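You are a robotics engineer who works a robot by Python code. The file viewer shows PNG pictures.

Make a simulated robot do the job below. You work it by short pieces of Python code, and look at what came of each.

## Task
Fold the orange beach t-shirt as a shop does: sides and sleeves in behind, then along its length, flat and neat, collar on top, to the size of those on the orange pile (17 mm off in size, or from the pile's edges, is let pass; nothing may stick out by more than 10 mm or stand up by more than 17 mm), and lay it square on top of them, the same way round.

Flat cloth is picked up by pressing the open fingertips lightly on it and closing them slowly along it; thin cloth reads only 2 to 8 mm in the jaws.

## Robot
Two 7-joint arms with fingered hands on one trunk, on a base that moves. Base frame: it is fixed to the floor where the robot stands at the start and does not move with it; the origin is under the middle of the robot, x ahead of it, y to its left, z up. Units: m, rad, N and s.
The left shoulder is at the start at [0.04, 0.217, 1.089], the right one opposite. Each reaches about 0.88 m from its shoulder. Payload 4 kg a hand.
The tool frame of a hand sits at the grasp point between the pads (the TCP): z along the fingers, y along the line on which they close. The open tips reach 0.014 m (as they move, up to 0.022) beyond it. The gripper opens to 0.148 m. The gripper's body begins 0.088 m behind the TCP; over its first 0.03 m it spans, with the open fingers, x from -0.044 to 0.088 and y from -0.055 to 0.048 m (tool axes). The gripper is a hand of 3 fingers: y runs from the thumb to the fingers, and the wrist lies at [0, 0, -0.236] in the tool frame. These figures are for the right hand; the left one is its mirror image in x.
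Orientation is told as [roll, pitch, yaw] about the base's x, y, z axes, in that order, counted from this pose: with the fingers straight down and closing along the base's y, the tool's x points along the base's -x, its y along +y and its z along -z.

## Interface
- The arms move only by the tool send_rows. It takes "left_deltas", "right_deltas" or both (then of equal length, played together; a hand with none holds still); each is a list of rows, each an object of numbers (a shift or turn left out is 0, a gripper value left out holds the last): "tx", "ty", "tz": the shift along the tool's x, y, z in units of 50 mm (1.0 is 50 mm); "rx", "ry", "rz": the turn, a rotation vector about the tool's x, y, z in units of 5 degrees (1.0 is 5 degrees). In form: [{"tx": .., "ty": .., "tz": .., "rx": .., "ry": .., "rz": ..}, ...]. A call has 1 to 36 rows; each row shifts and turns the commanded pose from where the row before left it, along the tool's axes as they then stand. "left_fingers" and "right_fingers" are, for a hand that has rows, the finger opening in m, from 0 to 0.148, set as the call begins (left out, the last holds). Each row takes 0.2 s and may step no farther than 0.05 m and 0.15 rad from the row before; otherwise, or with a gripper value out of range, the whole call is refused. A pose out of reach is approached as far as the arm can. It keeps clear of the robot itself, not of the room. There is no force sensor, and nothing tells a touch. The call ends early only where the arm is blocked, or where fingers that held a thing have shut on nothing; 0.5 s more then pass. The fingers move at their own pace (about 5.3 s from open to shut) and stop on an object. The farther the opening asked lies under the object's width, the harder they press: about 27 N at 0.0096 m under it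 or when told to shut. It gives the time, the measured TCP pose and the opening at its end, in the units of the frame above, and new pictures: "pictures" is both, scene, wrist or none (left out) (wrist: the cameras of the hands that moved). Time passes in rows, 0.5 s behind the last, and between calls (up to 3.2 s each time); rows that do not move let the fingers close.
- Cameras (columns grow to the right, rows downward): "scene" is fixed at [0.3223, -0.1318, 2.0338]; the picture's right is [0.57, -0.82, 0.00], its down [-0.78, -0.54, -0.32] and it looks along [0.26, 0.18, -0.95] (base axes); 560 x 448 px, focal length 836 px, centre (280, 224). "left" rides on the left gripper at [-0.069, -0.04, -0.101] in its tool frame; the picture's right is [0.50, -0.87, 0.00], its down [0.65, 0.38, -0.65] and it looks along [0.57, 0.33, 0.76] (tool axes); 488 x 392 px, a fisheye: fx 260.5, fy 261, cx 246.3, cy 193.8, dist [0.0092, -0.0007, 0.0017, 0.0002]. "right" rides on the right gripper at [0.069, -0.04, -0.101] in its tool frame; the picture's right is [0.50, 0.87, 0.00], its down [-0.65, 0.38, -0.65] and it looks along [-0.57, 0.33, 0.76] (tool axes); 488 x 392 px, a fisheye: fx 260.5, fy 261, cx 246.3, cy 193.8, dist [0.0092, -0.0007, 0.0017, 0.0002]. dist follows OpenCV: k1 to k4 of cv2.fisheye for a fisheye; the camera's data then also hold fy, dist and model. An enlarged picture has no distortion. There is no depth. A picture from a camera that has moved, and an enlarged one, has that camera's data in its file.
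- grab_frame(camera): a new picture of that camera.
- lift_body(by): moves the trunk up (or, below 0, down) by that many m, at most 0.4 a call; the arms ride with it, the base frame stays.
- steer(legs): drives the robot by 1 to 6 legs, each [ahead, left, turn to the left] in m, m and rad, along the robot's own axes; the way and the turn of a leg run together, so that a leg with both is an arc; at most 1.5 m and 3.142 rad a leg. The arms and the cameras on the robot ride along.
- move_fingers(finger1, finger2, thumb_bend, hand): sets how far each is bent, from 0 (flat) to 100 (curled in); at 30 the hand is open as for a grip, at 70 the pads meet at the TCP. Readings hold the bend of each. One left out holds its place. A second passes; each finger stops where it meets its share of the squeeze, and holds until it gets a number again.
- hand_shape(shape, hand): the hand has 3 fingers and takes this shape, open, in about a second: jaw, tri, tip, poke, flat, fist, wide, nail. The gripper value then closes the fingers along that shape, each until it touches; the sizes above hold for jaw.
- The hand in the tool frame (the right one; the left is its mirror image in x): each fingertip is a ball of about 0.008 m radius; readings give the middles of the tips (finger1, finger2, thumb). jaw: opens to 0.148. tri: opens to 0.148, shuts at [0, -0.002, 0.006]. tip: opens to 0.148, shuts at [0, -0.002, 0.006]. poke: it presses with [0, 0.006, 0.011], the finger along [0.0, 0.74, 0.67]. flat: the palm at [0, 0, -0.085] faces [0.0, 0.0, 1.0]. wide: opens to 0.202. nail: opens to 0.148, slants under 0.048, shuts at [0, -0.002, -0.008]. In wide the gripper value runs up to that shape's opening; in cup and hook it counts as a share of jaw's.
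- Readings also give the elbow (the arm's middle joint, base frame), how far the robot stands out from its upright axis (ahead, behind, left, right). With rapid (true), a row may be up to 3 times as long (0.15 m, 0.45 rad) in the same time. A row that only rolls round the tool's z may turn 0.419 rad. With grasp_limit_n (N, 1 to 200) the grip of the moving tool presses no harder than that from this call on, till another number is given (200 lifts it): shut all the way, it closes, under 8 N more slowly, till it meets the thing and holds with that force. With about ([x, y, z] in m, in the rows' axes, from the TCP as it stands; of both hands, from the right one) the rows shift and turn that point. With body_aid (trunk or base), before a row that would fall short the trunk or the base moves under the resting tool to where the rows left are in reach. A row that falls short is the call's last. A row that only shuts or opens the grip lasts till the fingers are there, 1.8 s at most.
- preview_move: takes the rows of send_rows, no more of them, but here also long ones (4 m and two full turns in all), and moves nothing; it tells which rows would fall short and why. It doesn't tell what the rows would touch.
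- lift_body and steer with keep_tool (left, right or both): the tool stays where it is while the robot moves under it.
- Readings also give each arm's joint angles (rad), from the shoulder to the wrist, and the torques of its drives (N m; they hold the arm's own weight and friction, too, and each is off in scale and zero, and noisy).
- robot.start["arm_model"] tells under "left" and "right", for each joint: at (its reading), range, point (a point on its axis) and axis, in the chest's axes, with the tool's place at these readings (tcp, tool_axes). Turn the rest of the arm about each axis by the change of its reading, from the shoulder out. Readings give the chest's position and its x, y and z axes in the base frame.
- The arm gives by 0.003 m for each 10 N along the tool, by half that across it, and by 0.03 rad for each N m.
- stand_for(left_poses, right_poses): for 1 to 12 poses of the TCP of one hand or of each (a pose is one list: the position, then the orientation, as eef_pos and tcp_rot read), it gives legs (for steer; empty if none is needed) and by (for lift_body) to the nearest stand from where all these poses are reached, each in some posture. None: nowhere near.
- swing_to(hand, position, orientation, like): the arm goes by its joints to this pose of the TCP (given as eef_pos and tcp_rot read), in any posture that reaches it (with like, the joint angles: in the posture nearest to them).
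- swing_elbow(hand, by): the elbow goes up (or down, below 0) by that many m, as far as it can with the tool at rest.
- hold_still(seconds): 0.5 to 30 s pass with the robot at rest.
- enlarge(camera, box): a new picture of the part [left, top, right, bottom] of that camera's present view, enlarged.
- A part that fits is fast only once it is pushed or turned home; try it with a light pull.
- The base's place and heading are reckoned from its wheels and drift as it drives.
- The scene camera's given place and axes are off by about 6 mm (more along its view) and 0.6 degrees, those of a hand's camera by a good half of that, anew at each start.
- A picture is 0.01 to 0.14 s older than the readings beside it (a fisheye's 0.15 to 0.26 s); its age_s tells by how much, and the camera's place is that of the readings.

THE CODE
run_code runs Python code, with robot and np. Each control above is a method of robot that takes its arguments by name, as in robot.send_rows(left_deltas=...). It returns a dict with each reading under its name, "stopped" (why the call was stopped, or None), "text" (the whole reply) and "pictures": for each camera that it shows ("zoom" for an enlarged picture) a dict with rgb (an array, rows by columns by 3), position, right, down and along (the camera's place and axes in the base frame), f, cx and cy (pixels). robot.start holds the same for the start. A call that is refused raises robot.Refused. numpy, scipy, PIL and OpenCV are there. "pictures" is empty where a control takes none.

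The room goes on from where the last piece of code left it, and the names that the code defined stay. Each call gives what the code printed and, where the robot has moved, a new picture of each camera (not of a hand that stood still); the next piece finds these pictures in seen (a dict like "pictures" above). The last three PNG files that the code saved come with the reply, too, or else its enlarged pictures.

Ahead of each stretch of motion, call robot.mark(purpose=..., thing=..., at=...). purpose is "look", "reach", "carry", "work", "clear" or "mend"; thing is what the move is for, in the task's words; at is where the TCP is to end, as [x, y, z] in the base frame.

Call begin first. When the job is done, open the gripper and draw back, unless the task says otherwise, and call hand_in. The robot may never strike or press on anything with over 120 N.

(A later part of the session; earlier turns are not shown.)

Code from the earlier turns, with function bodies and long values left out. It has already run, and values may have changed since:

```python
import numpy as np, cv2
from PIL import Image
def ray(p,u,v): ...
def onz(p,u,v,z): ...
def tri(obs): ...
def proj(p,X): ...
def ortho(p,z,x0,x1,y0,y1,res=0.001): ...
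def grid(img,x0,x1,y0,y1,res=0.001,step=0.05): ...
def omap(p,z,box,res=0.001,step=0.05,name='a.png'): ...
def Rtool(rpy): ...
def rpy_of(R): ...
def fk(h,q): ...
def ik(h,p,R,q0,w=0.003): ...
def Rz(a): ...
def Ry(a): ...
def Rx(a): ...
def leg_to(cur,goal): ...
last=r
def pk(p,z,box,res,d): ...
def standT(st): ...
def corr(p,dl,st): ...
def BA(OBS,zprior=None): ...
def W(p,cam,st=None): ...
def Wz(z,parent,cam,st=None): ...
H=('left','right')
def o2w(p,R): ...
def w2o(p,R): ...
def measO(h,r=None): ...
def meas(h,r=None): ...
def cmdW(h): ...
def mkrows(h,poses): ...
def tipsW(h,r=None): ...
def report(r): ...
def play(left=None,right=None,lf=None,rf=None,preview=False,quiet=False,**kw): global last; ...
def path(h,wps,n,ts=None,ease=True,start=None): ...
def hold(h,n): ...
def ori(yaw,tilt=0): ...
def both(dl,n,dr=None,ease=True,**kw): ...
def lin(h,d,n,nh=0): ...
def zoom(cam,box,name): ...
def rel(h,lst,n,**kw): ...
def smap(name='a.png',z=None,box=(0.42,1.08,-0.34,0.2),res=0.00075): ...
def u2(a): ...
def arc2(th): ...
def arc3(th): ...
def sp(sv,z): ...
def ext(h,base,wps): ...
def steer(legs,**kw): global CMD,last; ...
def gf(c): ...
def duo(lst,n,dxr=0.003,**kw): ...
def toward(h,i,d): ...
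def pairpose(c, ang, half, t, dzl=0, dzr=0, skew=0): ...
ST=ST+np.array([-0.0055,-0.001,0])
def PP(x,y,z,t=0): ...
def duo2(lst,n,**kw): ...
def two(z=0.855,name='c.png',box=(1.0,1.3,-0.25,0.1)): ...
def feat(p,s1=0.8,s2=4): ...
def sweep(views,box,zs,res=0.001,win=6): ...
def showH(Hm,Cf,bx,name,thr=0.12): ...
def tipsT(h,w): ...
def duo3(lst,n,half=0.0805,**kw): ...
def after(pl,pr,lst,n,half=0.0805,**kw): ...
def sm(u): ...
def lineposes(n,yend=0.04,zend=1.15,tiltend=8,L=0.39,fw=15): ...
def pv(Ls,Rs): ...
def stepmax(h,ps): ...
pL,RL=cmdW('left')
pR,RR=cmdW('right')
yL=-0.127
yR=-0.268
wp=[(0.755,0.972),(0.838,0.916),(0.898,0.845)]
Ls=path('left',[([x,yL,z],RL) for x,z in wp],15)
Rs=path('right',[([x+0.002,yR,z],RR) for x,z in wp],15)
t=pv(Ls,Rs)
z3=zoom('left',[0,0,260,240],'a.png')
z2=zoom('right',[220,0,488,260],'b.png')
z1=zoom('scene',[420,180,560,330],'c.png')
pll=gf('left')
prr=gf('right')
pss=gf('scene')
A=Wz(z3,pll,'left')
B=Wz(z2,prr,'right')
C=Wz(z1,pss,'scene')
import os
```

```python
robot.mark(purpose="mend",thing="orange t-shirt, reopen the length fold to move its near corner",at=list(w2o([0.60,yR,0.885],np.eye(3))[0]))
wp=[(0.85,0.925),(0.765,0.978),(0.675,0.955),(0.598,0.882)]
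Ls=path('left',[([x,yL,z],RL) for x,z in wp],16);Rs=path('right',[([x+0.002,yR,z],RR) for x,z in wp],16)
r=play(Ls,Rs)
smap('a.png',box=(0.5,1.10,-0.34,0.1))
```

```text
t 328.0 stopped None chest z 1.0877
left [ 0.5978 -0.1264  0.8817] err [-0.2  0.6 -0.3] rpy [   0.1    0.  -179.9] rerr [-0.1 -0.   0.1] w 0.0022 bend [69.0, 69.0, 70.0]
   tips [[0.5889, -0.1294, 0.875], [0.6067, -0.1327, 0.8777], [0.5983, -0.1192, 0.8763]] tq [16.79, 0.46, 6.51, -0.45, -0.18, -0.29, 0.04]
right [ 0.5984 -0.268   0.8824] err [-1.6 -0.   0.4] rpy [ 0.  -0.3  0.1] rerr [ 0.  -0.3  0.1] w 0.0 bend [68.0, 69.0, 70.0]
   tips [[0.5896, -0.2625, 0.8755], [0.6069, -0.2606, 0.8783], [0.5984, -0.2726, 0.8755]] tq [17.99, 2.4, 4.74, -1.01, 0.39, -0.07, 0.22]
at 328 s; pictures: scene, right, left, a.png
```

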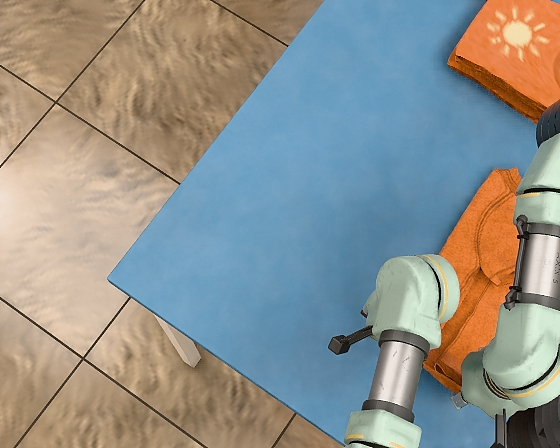

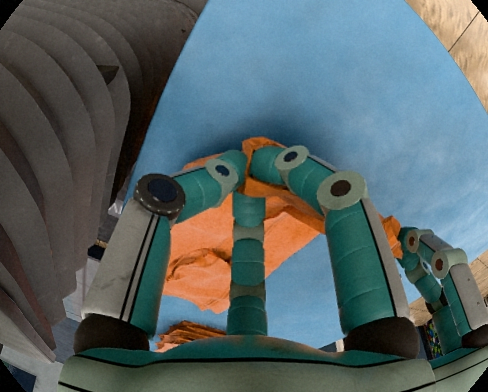

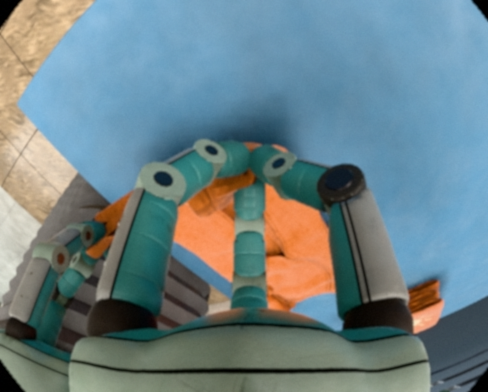

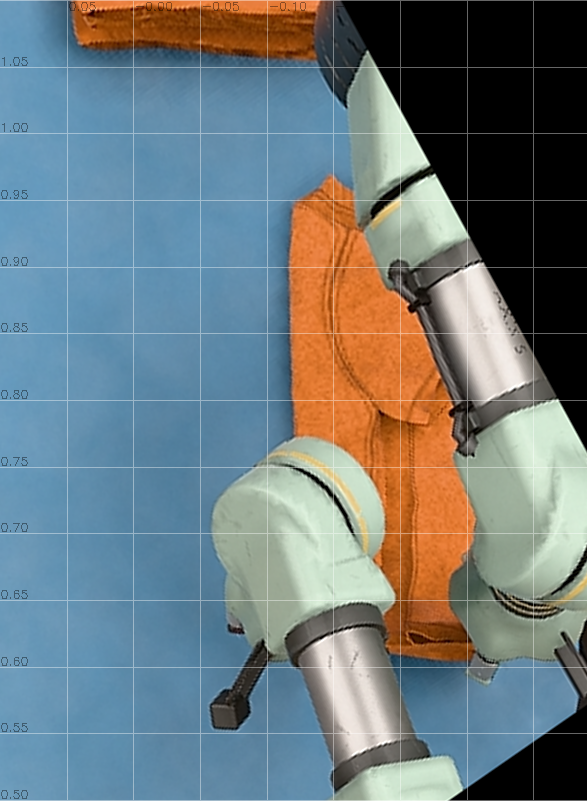

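```python
robot.mark(purpose="work",thing="orange t-shirt, fold the hem half over along its length",at=list(w2o([0.895,yR,0.84],np.eye(3))[0]))
wp=[(0.645,0.928),(0.70,0.958),(0.758,0.962),(0.835,0.908),(0.890,0.843)]
Ls=path('left',[([x,yL,z],RL) for x,z in wp],19);Rs=path('right',[([x+0.002,yR,z],RR) for x,z in wp],19)
r=play(Ls,Rs)
def foldview(z=0.803,bl=[0,0,260,240],br=[220,0,488,260],box=(0.70,0.98,-0.33,-0.08)):
    global A,B
    zl_=robot.enlarge(camera='left',box=bl)['pictures']['zoom'];zr_=robot.enlarge(camera='right',box=br)['pictures']['zoom']
    A=Wz(zl_,gf('left'),'left');B=Wz(zr_,gf('right'),'right')
    Image.fromarray(np.hstack([zl_['rgb'],zr_['rgb']])).save('b.png')
    omap(A,z,box,0.0005,0.02,'c.png');a_=np.array(Image.open('c.png'));omap(B,z,box,0.0005,0.02,'c.png')
    Image.fromarray(np.hstack([a_,np.array(Image.open('c.png'))])).save('c.png')
smap('a.png',box=(0.6,1.10,-0.34,0.1))
foldview()
```

```text
t 333.3 stopped None chest z 1.0881
left [ 0.8897 -0.1271  0.8423] err [-0.3 -0.1 -0.7] rpy [  -0.1    0.2 -180. ] rerr [ 0.1 -0.2  0. ] w 0.0022 bend [69.0, 69.0, 70.0]
   tips [[0.8801, -0.1312, 0.8351], [0.8986, -0.1334, 0.8383], [0.8902, -0.1199, 0.8369]] tq [17.53, 2.87, 6.93, -0.25, -0.18, -0.26, 0.17]
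right [ 0.8898 -0.2682  0.8439] err [-2.2 -0.2  0.9] rpy [ 0.  -0.2  0.1] rerr [ 0.  -0.2  0.1] w 0.0 bend [68.0, 69.0, 70.0]
   tips [[0.881, -0.2627, 0.837], [0.8983, -0.2607, 0.8398], [0.8898, -0.2728, 0.837]] tq [16.3, -0.43, 3.78, -0.15, 0.37, 0.05, 0.23]
at 333 s; pictures: scene, right, left, a.png, b.png, c.png
```

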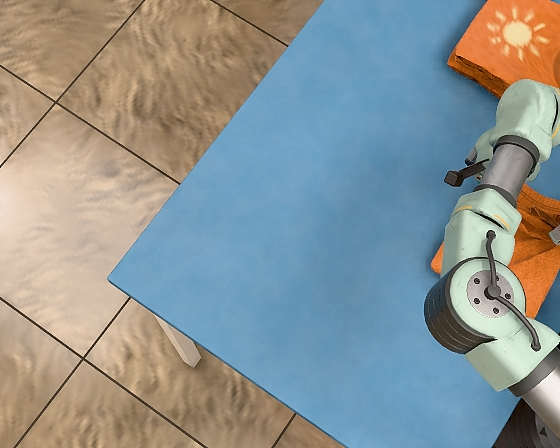

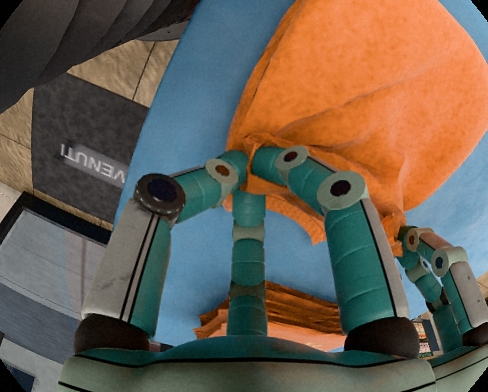

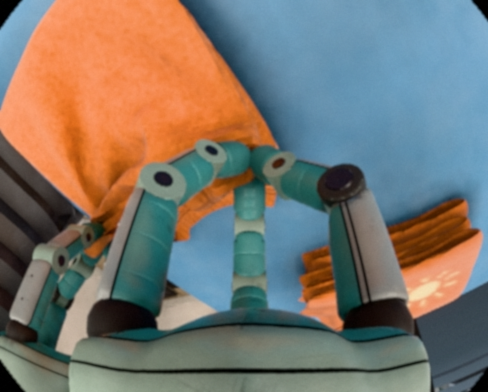

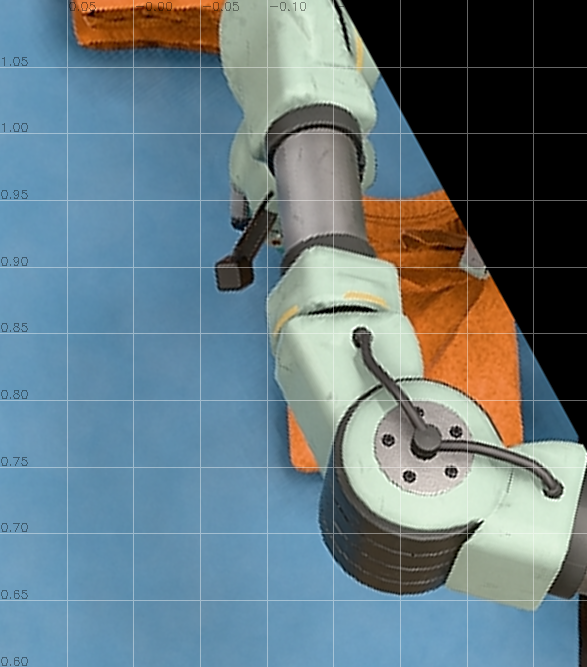

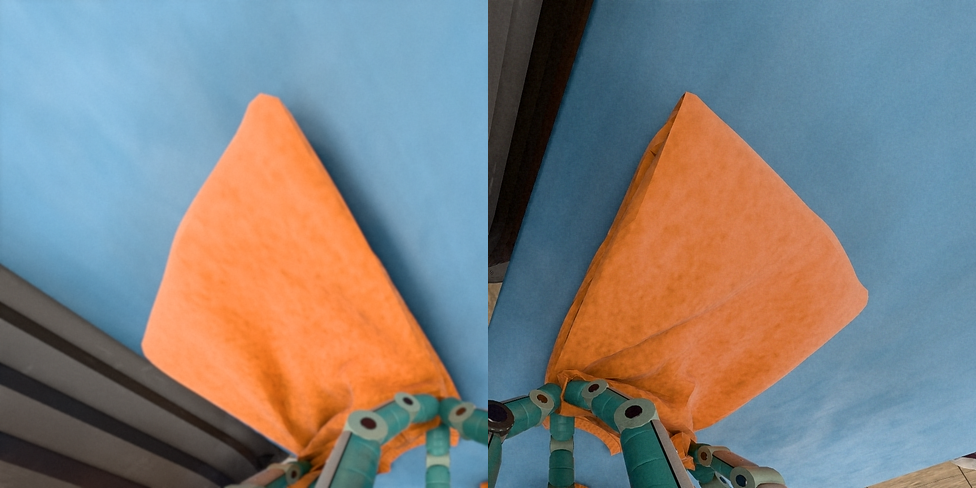

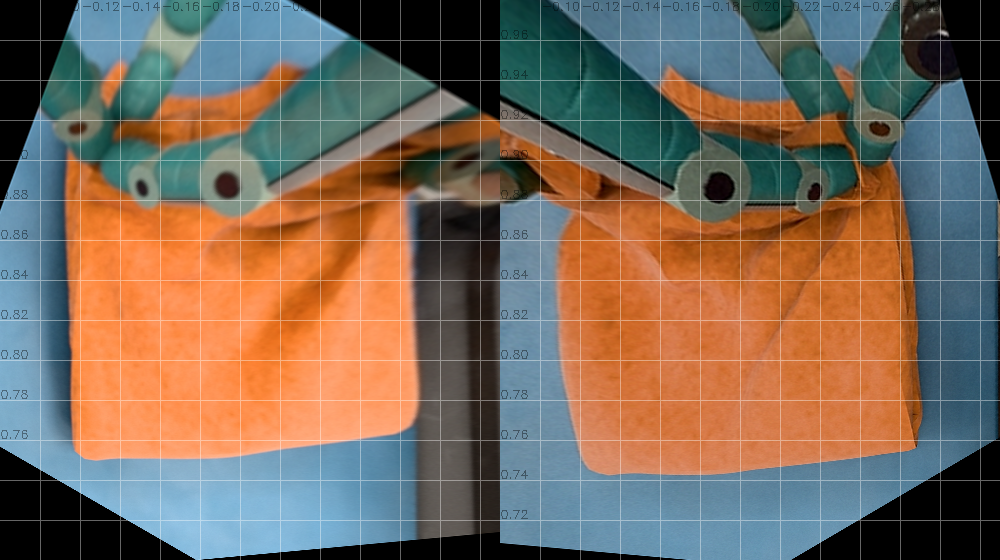

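```python
Ls=path('left',[([0.912,yL,0.822],RL)],4);Rs=path('right',[([0.914,yR,0.822],RR)],4)
r=play(Ls,Rs,quiet=True)
pL,RL=cmdW('left');pR,RR=cmdW('right')
robot.mark(purpose="clear",thing="orange t-shirt, let go of the hem",at=list(w2o(pR+[0.04,0,0.04],np.eye(3))[0]))
Ls=path('left',[(pL+[0.032,0.009,-0.001],RL)],8,ease=False);Ls+=path('left',[(pL+[0.050,0.009,0.004],RL),(pL+[0.045,0.006,0.045],RL)],6,start=Ls[-1])
Rs=path('right',[(pR+[0.032,-0.009,-0.001],RR)],8,ease=False);Rs+=path('right',[(pR+[0.050,-0.009,0.004],RR),(pR+[0.045,-0.006,0.045],RR)],6,start=Rs[-1])
t=pv(Ls,Rs);print(t)
if t.startswith('every'):
    r=play(Ls,Rs,lf=0.045,rf=0.045)
    smap('a.png',box=(0.6,1.10,-0.34,0.1))
    foldview(0.798,[0,0,300,260],[190,0,488,260],(0.72,1.02,-0.33,-0.08))
```

```text
right hand would fall short: row 6, 9 (row 6: joint 4 at its end (1 is at the shoulder); short by 0.005 m and 0.0 rad; the last pose is in reach with the trunk moved by -0.05 m; with body_aid the robot looks for a place from which the rows are in reach)
at 334 s; pictures: scene, right, left
```

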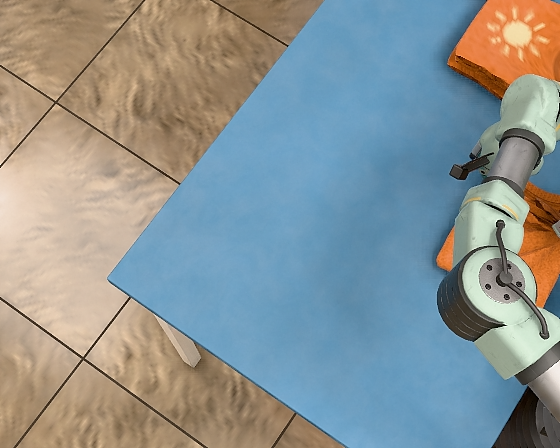

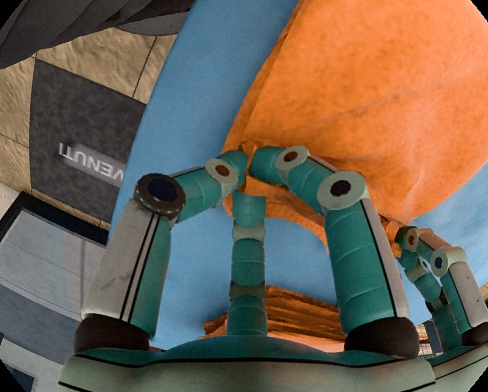

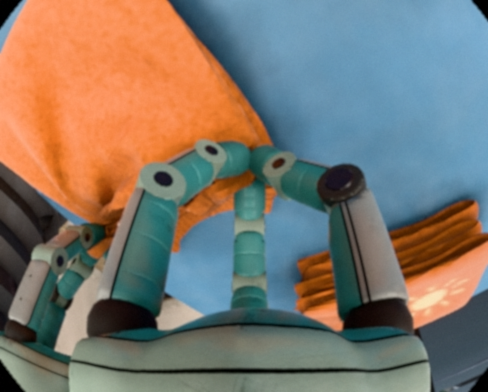

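```python
RR2=ori(360,-4)
Ls=path('left',[(pL+[0.032,0.009,-0.001],RL)],8,ease=False);Ls+=path('left',[(pL+[0.050,0.009,0.004],RL),(pL+[0.045,0.006,0.045],RL)],6,start=Ls[-1])
Rs=path('right',[(pR+[0.032,-0.008,0.0],RR2)],8,ease=False);Rs+=path('right',[(pR+[0.050,-0.008,0.005],RR2),(pR+[0.045,-0.003,0.045],RR2)],6,start=Rs[-1])
t=pv(Ls,Rs);print(t)
if t.startswith('every'):
    r=play(Ls,Rs,lf=0.045,rf=0.045)
    smap('a.png',box=(0.6,1.10,-0.34,0.1))
    foldview(0.798,[0,0,300,260],[190,0,488,260],(0.72,1.02,-0.33,-0.08))
```

```text
every row is in reach
t 337.7 stopped None chest z 1.0881
left [ 0.9566 -0.1207  0.8665] err [-0.4  0.3 -0.5] rpy [  -0.1    0.2 -180. ] rerr [ 0.1 -0.2  0. ] w 0.0448 bend [58.0, 57.0, 58.0]
   tips [[0.9305, -0.1358, 0.8607], [0.9839, -0.1367, 0.8608], [0.9559, -0.0911, 0.8602]] tq [16.74, 3.61, 5.52, 0.26, -0.12, -0.18, 0.17]
right [ 0.9572 -0.2712  0.8682] err [-1.8 -0.2  1.2] rpy [-4.   0.1  0.2] rerr [-0.   0.1  0.2] w 0.0456 bend [58.0, 58.0, 57.0]
   tips [[0.9295, -0.2563, 0.8618], [0.9846, -0.2565, 0.8612], [0.9581, -0.3026, 0.865]] tq [15.43, -1.23, 3.82, -1.14, 0.49, 0.05, 0.18]
at 338 s; pictures: scene, right, left, a.png, b.png, c.png
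```

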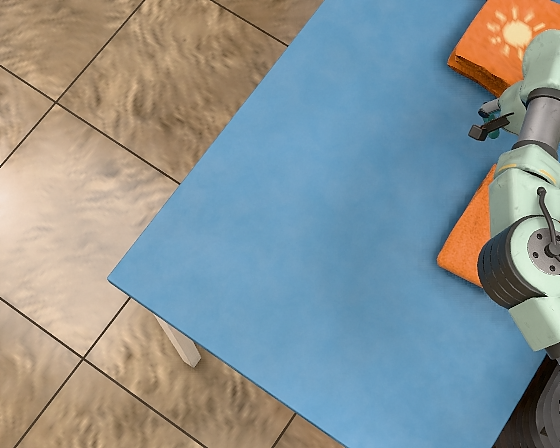

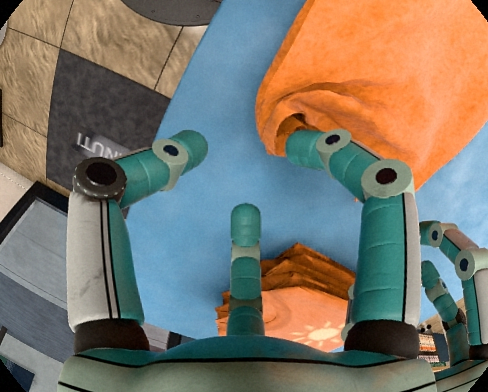

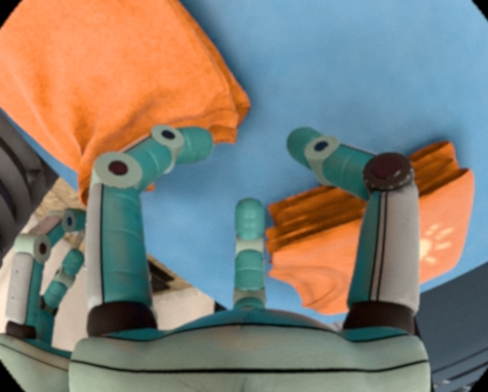

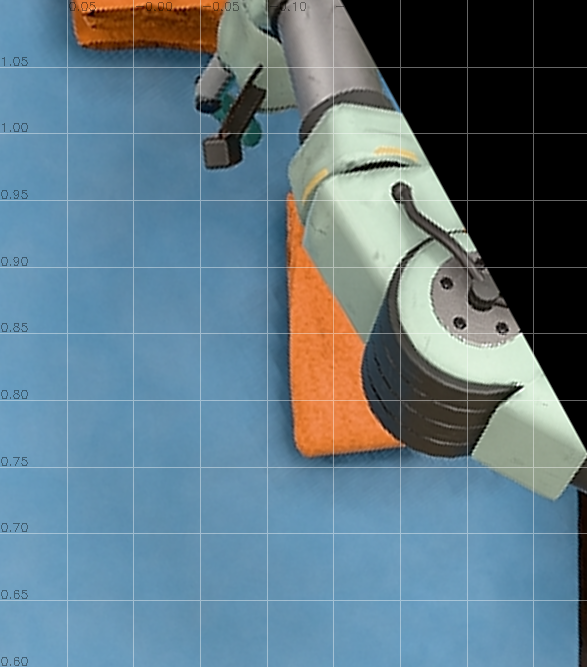

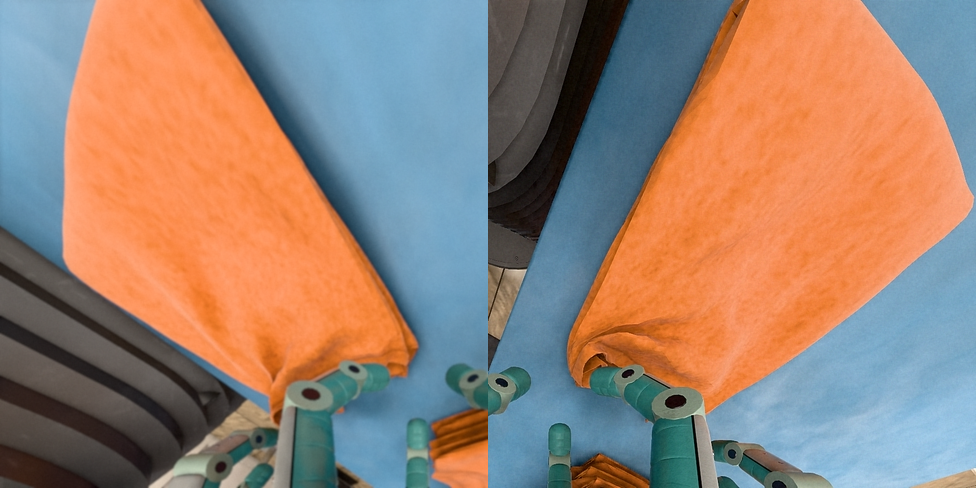

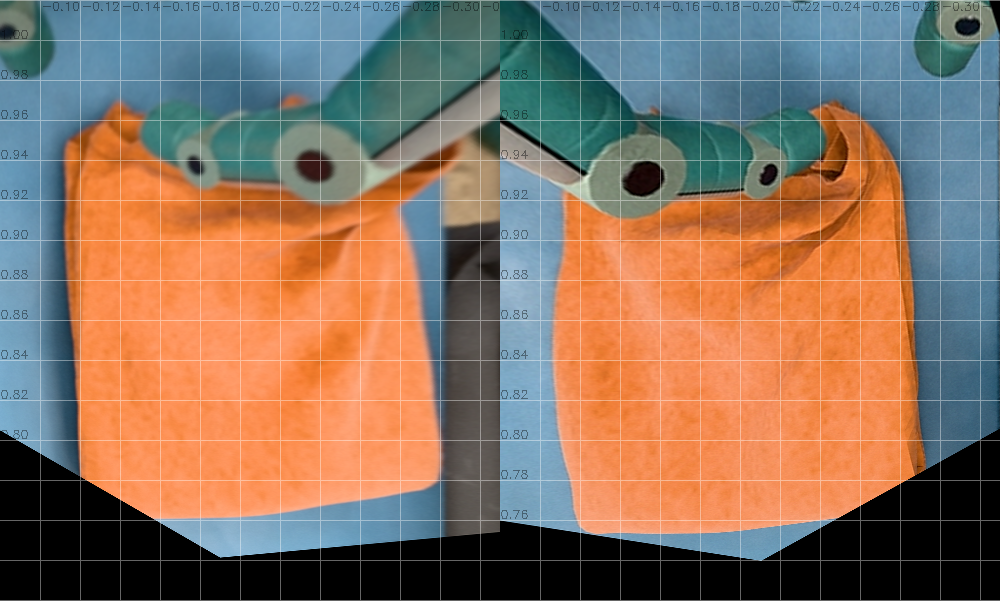

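```python
z3=zoom('left',[60,70,270,230],'a.png')
z2=zoom('right',[240,60,450,230],'b.png')
```

```text
at 338 s; pictures: a.png, b.png
```

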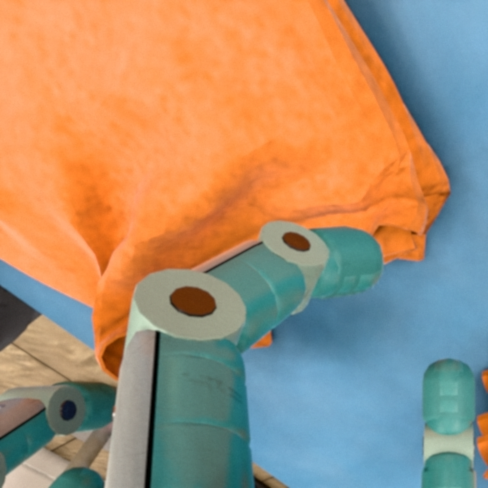

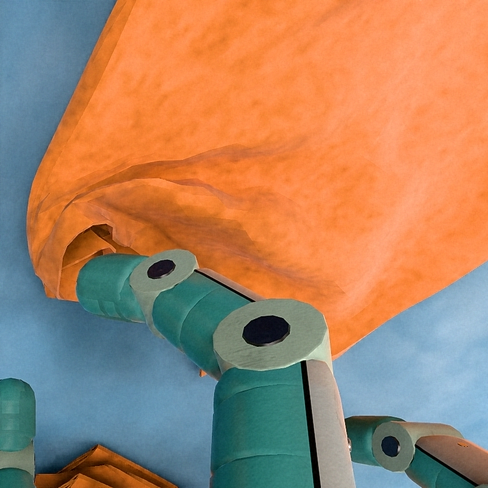

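```python
RaL=Ry(4.5)@ori(180);RaR=Ry(4.5)@ori(360)
TL=tipsT('left',0.056)@RaL.T;TR=tipsT('right',0.056)@RaR.T
gL=np.array([0.984,-0.139,0.7865])-TL[1];gR=np.array([0.988,-0.250,0.7865])-TR[1]
print(gL+TL,gR+TR,gL,gR)
robot.mark(purpose="reach",thing="orange t-shirt, both shoulders with the hem",at=list(w2o(gR,np.eye(3))[0]))
Ls=path('left',[(gL+[0,0,0.05],RaL)],5);Rs=path('right',[(gR+[0,0.002,0.05],RaR)],5)
dL=RaL@np.r_[tipsT('left',0.056)[0,:2]/0.036*0.025,0];dR=RaR@np.r_[tipsT('right',0.056)[0,:2]/0.036*0.025,0]
print(dL,dR)
print(pv(Ls+[(gL,RaL),(gL+dL,RaL),(gL+dL+[-0.02,0,0.06],RaL)],Rs+[(gR,RaR),(gR+dR,RaR),(gR+dR+[-0.02,0,0.06],RaR)]))
```

```text
[[ 0.9218 -0.139   0.7914]
 [ 0.984  -0.139   0.7865]
 [ 0.9529 -0.085   0.7889]] [[ 0.9258 -0.25    0.7914]
 [ 0.988  -0.25    0.7865]
 [ 0.9569 -0.304   0.7889]] [ 0.9534 -0.121   0.7949] [ 0.9574 -0.268   0.7949]
[-0.0216 -0.0125  0.0017] [-0.0216  0.0125  0.0017]
left hand would fall short: row 5, 6 (row 5: joint 2 at its end (1 is at the shoulder); short by 0.004 m and 0.017 rad; another posture of the arm reaches the last pose; with body_aid the robot looks for a place from which the rows are in reach)
at 338 s; pictures: scene
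```

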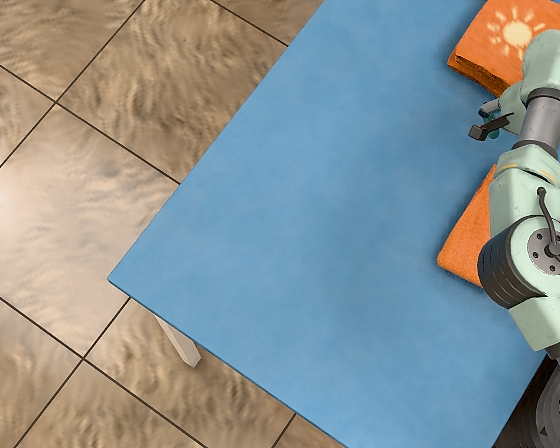

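```python
zlb=robot.enlarge(camera='left',box=[0,0,300,260])['pictures']['zoom'];zrb=robot.enlarge(camera='right',box=[190,0,488,260])['pictures']['zoom']
Ab=Wz(zlb,gf('left'),'left');Bb=Wz(zrb,gf('right'),'right');Pb={h:W(gf(h),h) for h in H}
before={h:meas(h) for h in H}
r=steer([[-0.014,-0.296,0]],keep_tool='both')
report(r);print(before)
for h in H: print(h,np.degrees(last[h+'_joint angles']).round(0),last[h+'_elbow'])
```

```text
stopped None base W [ 1.0575 -0.5894  0.    ] 91.37238069125824
t 344.1 stopped None chest z 1.0872
left [ 0.9638 -0.1219  0.8665] err [0. 0. 0.] rpy [ -0.1   0.3 179.5] rerr [0. 0. 0.] w 0.0448 bend [58.0, 57.0, 58.0]
   tips [[0.9376, -0.1369, 0.8606], [0.991, -0.1382, 0.8608], [0.9634, -0.0924, 0.8602]] tq [16.79, 1.79, 6.73, 1.31, -0.13, -0.38, 0.15]
right [ 0.9633 -0.2717  0.8686] err [0. 0. 0.] rpy [-4.   0.  -0.4] rerr [0. 0. 0.] w 0.0456 bend [58.0, 58.0, 57.0]
   tips [[0.9357, -0.2565, 0.8621], [0.9908, -0.2572, 0.8617], [0.9639, -0.3031, 0.8654]] tq [18.48, 0.68, 4.6, -1.34, 0.35, -0.11, 0.18]
{'left': (array([ 0.9566, -0.1207,  0.8665]), array([[ 1.    ,  0.0002,  0.004 ],
       [ 0.0002, -1.    ,  0.002 ],
       [ 0.004 , -0.002 , -1.    ]])), 'right': (array([ 0.9572, -0.2712,  0.8682]), array([[-1.    , -0.0029, -0.0018],
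       [-0.0027,  0.9975, -0.0699],
       [ 0.002 , -0.0699, -0.9975]]))}
left [ 100.   26. -101.  105. -113.   97.   47.] [0.741, -0.242, 1.143]
right [  98.   -1.  -94.  111. -111.   99.  -98.] [1.271, -0.245, 1.134]
at 344 s; pictures: scene, right, left, 495_zoom.png, 496_zoom.png
```

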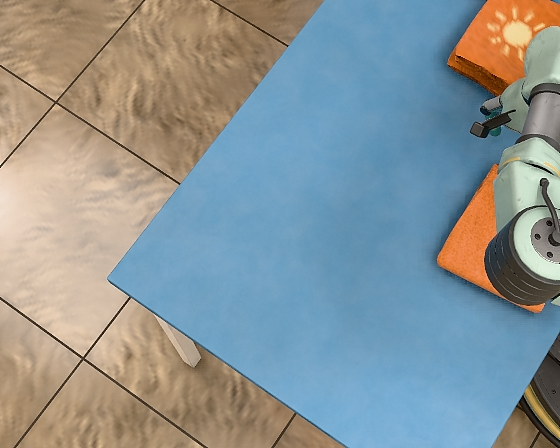

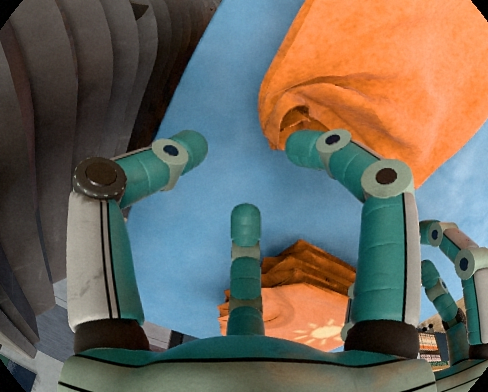

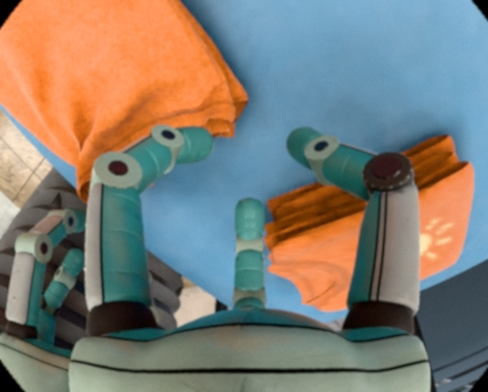

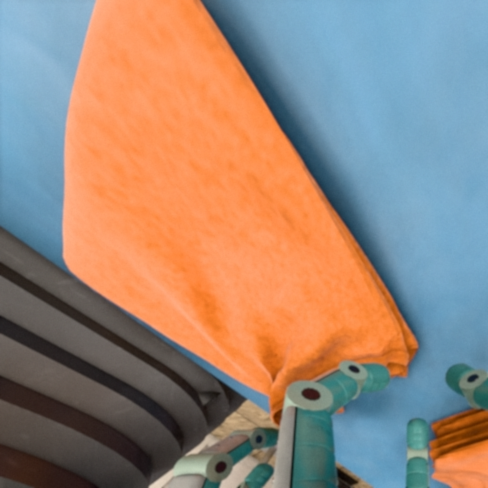

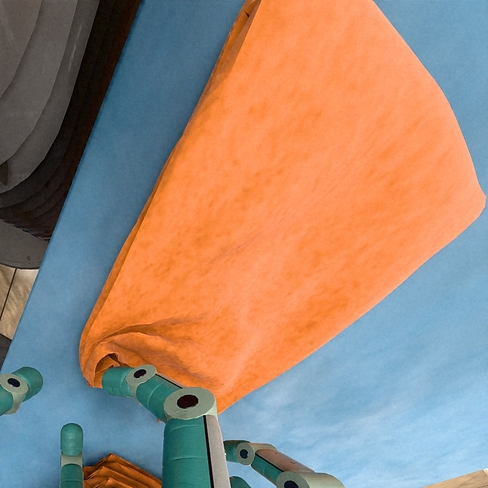

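```python
def omask(o):
    o=o.astype(np.float32);return np.clip((o[...,0]-o[...,2])/120+0.3,0,1).astype(np.float32)
def shift_between(pa,pb,z,box,res=0.0005,excl=None):
    a=ortho(pa,z,*box,res);b=ortho(pb,z,*box,res)
    def valid(o):
        o=o.astype(int);org=(o[...,0]-o[...,2]>60)&(o[...,0]-o[...,1]>40);blu=(o[...,2]-o[...,0]>35)&(o[...,2]-o[...,1]>18)
        v=cv2.morphologyEx(np.uint8(org|blu),cv2.MORPH_CLOSE,np.ones((7,7),np.uint8));return cv2.erode(v,np.ones((13,13),np.uint8))>0
    va,vb=valid(a),valid(b);ma,mb=omask(a),omask(b);best=[]
    for di in range(-24,25):
        for dj in range(-24,25):
            m=np.roll(mb,(di,dj),(0,1));v=np.roll(vb,(di,dj),(0,1))&va;v[:25]=0;v[-25:]=0;v[:,:25]=0;v[:,-25:]=0
            best.append((((ma-m)**2)[v].mean(),di,dj))
    e,di,dj=min(best);return -di*res,-dj*res,e
Pa={h:W(gf(h),h) for h in H}
for h in H:
    print(h,'shirt',shift_between(Pb[h],Pa[h],0.797,(0.78,1.0,-0.33,-0.08)),'pile',shift_between(Pb[h],Pa[h],0.80,(1.01,1.2,-0.25,0.1)))
```

```text
left shirt (-0.0015, -0.001, np.float32(0.0060093463)) pile (-0.001, 0.0025, np.float32(0.005418141))
right shirt (-0.001, 0.001, np.float32(0.00049415283)) pile (-0.002, 0.0015, np.float32(9.6963835e-05))
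at 344 s; pictures: none, as the robot has not moved
```

```python
ST=ST+np.array([0.0013,-0.001,0])
Ls=path('left',[(gL+[0,0,0.045],RaL)],5);Rs=path('right',[(gR+[0,0.0,0.045],RaR)],5)
t=pv(Ls+[(gL,RaL),(gL+dL,RaL),(gL+dL+[-0.02,0,0.06],RaL)],Rs+[(gR,RaR),(gR+dR,RaR),(gR+dR+[-0.02,0,0.06],RaR)]);print(t)
if t.startswith('every'):
    r=play(Ls,Rs,lf=0.056,rf=0.056)
    omap(W(gf('left'),'left'),0.789,(0.86,1.02,-0.30,-0.08),0.0004,0.02,'c.png');a_=np.array(Image.open('c.png'))
    omap(W(gf('right'),'right'),0.789,(0.86,1.02,-0.30,-0.08),0.0004,0.02,'c.png')
    Image.fromarray(np.hstack([a_,np.array(Image.open('c.png'))])).save('c.png')
```

```text
every row is in reach
t 346.6 stopped None chest z 1.0872
left [ 0.9558 -0.1209  0.8397] err [ 2.4  0.1 -0.2] rpy [  0.   -4.6 179.8] rerr [ 0.   0.1 -0.2] w 0.0556 bend [55.0, 55.0, 55.0]
   tips [[0.9243, -0.1388, 0.8364], [0.9862, -0.1386, 0.8307], [0.9554, -0.085, 0.8335]] tq [17.8, 1.9, 6.24, 0.65, -0.16, -0.2, 0.13]
right [ 0.9588 -0.268   0.8395] err [ 1.4  0.  -0.4] rpy [ 0.1  4.6 -0.1] rerr [ 0.1  0.1 -0.1] w 0.0556 bend [55.0, 55.0, 55.0]
   tips [[0.9275, -0.2501, 0.836], [0.9894, -0.2499, 0.8312], [0.9581, -0.3038, 0.8337]] tq [18.97, 1.13, 4.94, -0.49, 0.35, -0.1, 0.22]
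at 347 s; pictures: scene, right, left, c.png
```

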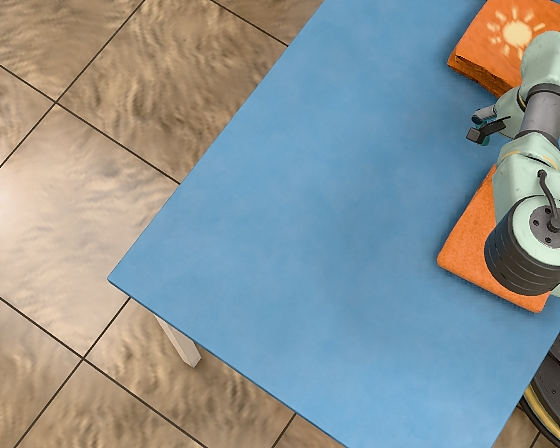

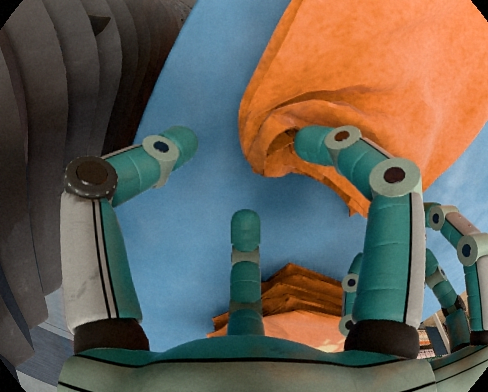

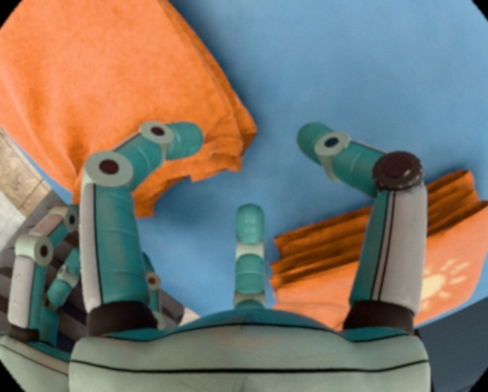

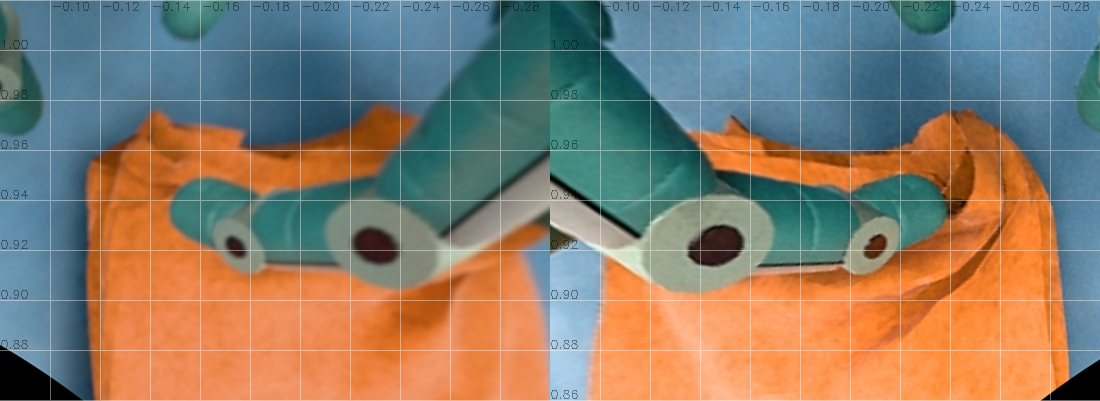

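```python
gL=gL+[-0.001,0,0];gR=gR+[-0.001,0,0]
Rs=path('right',[([0.924,-0.271,0.840],RaR),([0.921,-0.271,0.824],RaR),([0.956,-0.269,0.811],RaR),(gR+[0,0,0.008],RaR)],11,ts=[0.3,0.45,0.88,1.0])
Ls=path('left',[(gL+[0,0,0.008],RaL)],11)
r=play(Ls,Rs)
z3=zoom('left',[130,80,340,260],'a.png')
z2=zoom('right',[170,80,380,260],'b.png')
```

```text
t 349.4 stopped None chest z 1.0872
left [ 0.9543 -0.1211  0.8029] err [ 1.9 -0.1 -0. ] rpy [  0.   -4.6 179.9] rerr [ 0.   0.1 -0.1] w 0.0556 bend [55.0, 55.0, 55.0]
   tips [[0.9228, -0.1391, 0.7996], [0.9848, -0.1388, 0.7939], [0.9538, -0.0852, 0.7967]] tq [17.0, 1.27, 7.16, 0.03, -0.03, -0.23, 0.08]
right [ 0.958  -0.2679  0.8031] err [1.6 0.1 0.2] rpy [ 0.1  4.7 -0.1] rerr [ 0.1  0.2 -0.1] w 0.0556 bend [55.0, 55.0, 55.0]
   tips [[0.9267, -0.25, 0.7997], [0.9886, -0.2497, 0.7947], [0.9572, -0.3036, 0.7973]] tq [18.91, 0.2, 4.48, -0.09, 0.44, -0.02, 0.21]
at 349 s; pictures: scene, right, left, a.png, b.png
```

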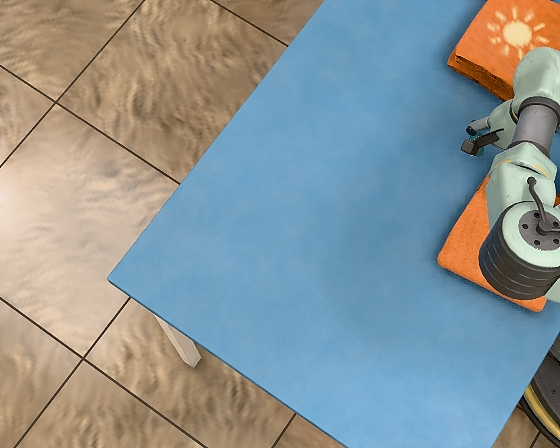

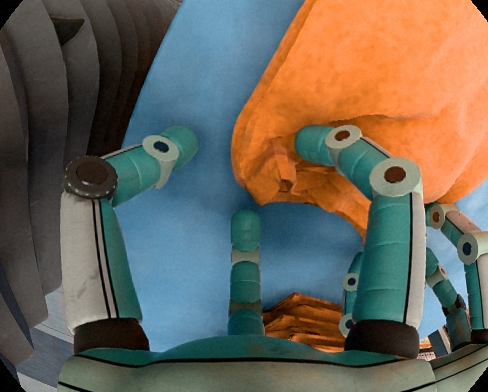

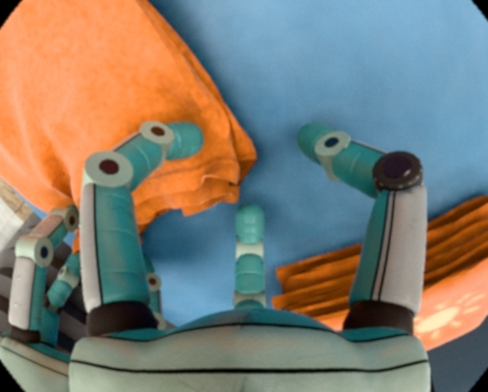

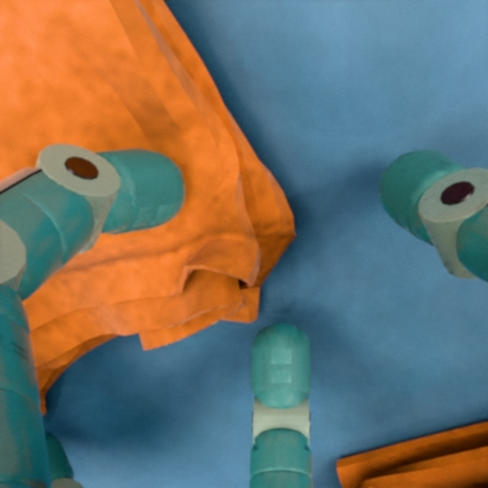

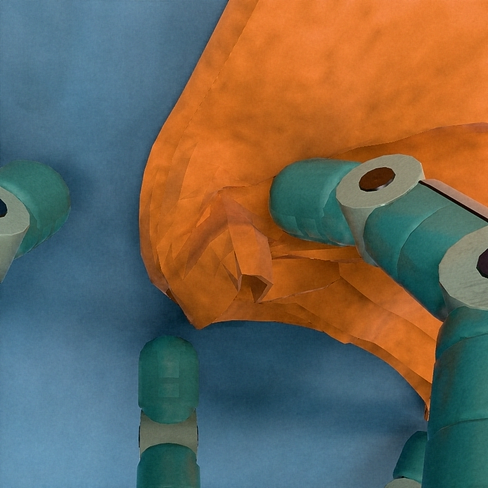

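```python
Ls=path('left',[(gL,RaL)],2,ease=False);Rs=path('right',[(gR,RaR)],2,ease=False)
r=play(Ls+[Ls[-1]],Rs+[Rs[-1]])
dL2=dL+[0,0,-0.0025];dR2=dR+[0,0,-0.0025]
r=play(lin('left',dL2,10,5),lin('right',dR2,10,5),lf=0.0,rf=0.0,grasp_limit_n=20)
z3=zoom('left',[150,80,360,260],'a.png')
z2=zoom('right',[150,80,360,260],'b.png')
```

```text
t 350.6 stopped None chest z 1.0836
left [ 0.9547 -0.1211  0.7983] err [ 2.3 -0.1  3.4] rpy [  0.1  -4.9 179.9] rerr [-0.1  0.4 -0.1] w 0.0559 bend [55.0, 55.0, 55.0]
   tips [[0.9232, -0.139, 0.7952], [0.9851, -0.1388, 0.7892], [0.9542, -0.0852, 0.7921]] tq [14.79, 1.13, 4.87, 0.96, -0.24, -0.45, 0.16]
right [ 0.9576 -0.2679  0.7984] err [1.2 0.1 3.5] rpy [ 0.4  5.2 -0. ] rerr [ 0.4  0.7 -0. ] w 0.0567 bend [55.0, 55.0, 55.0]
   tips [[0.9266, -0.2489, 0.7962], [0.9881, -0.2496, 0.7898], [0.9569, -0.3036, 0.7924]] tq [15.5, 0.82, 2.28, 0.28, 0.58, 0.37, 0.27]
t 353.8 stopped None chest z 1.0836
left [ 0.9342 -0.1338  0.7977] err [ 3.4 -0.3  3.6] rpy [ -0.1  -4.5 179.8] rerr [ 0.1  0.  -0.2] w 0.0035 bend [69.0, 69.0, 70.0]
   tips [[0.9221, -0.1403, 0.7971], [0.9419, -0.1401, 0.7898], [0.9332, -0.1293, 0.7914]] tq [13.5, 2.4, 5.03, 0.82, -0.15, 0.03, 0.17]
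right [ 0.937  -0.2556  0.7984] err [ 2.2 -0.1  4.3] rpy [ 0.2  4.7 -0.2] rerr [ 0.2  0.2 -0.2] w 0.0041 bend [69.0, 69.0, 70.0]
   tips [[0.9261, -0.2486, 0.796], [0.9443, -0.2505, 0.7904], [0.9363, -0.2629, 0.7925]] tq [15.83, -0.45, 2.51, -0.42, 0.35, -0.19, 0.21]
at 354 s; pictures: scene, right, left, a.png, b.png
```

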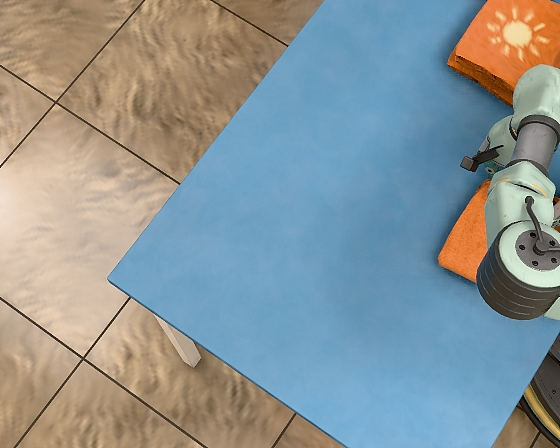

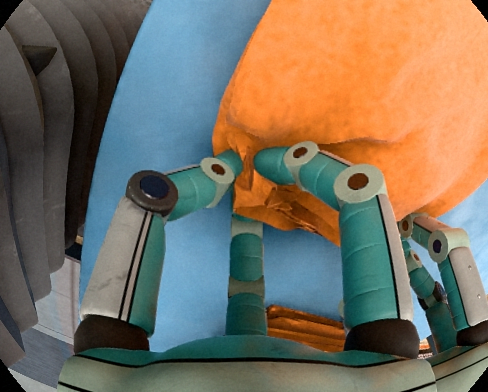

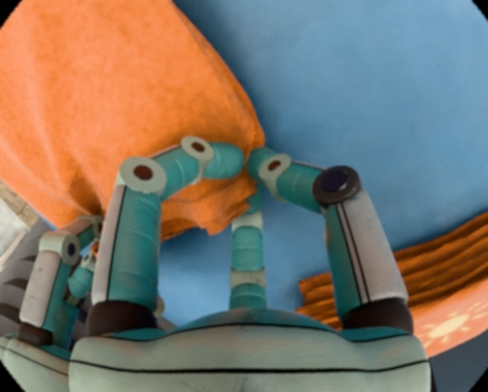

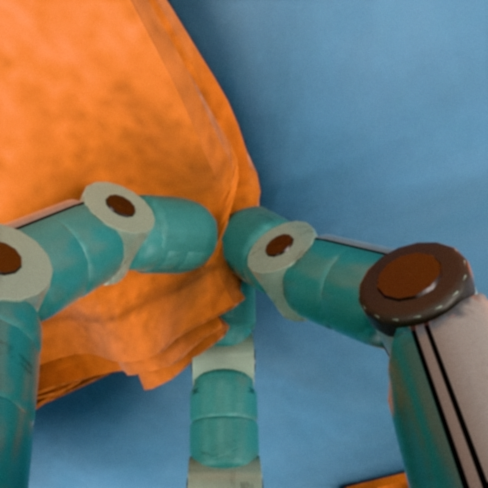

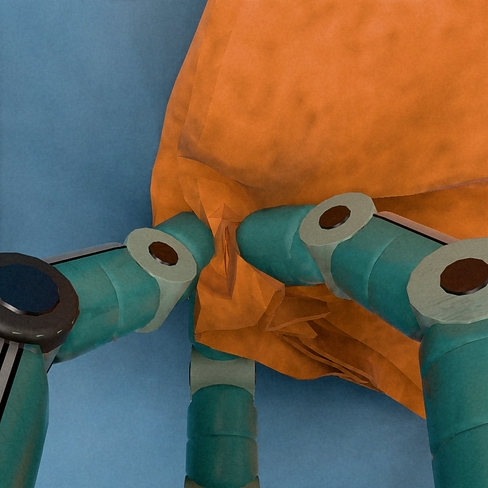

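```python
pL,RL=cmdW('left');pR,RR=cmdW('right')
robot.mark(purpose="carry",thing="folded orange t-shirt",at=list(w2o([1.21,-0.145,0.875],np.eye(3))[0]))
Ls=path('left',[(pL+[-0.004,0,0.03],RL),(pL+[-0.018,0,0.075],ori(180))],7);Rs=path('right',[(pR+[-0.004,0,0.03],RR),(pR+[-0.018,0,0.075],ori(360))],7)
t=pv(Ls,Rs);print(t)
if t.startswith('every'):
    r=play(Ls,Rs)
    z3=zoom('left',[40,40,340,300],'a.png')
    z2=zoom('right',[160,40,460,300],'b.png')
```

```text
every row is in reach
t 355.8 stopped None chest z 1.0835
left [ 0.915  -0.1337  0.8696] err [ 2.2 -0.2  0.5] rpy [  0.2  -0.2 179.9] rerr [-0.2  0.2 -0.1] w 0.0032 bend [69.0, 69.0, 70.0]
   tips [[0.903, -0.1403, 0.8682], [0.9221, -0.141, 0.8631], [0.9145, -0.1293, 0.8632]] tq [16.27, 0.75, 6.52, 0.56, -0.13, -0.21, 0.1]
right [ 0.9189 -0.2557  0.87  ] err [ 2.1 -0.2  0.9] rpy [ 0.  0. -0.] rerr [ 0.  0. -0.] w 0.0038 bend [69.0, 69.0, 70.0]
   tips [[0.9082, -0.2488, 0.8667], [0.9271, -0.2505, 0.8634], [0.9187, -0.263, 0.8641]] tq [19.64, 2.06, 5.05, -1.44, 0.42, -0.03, 0.19]
at 356 s; pictures: scene, right, left, a.png, b.png
```

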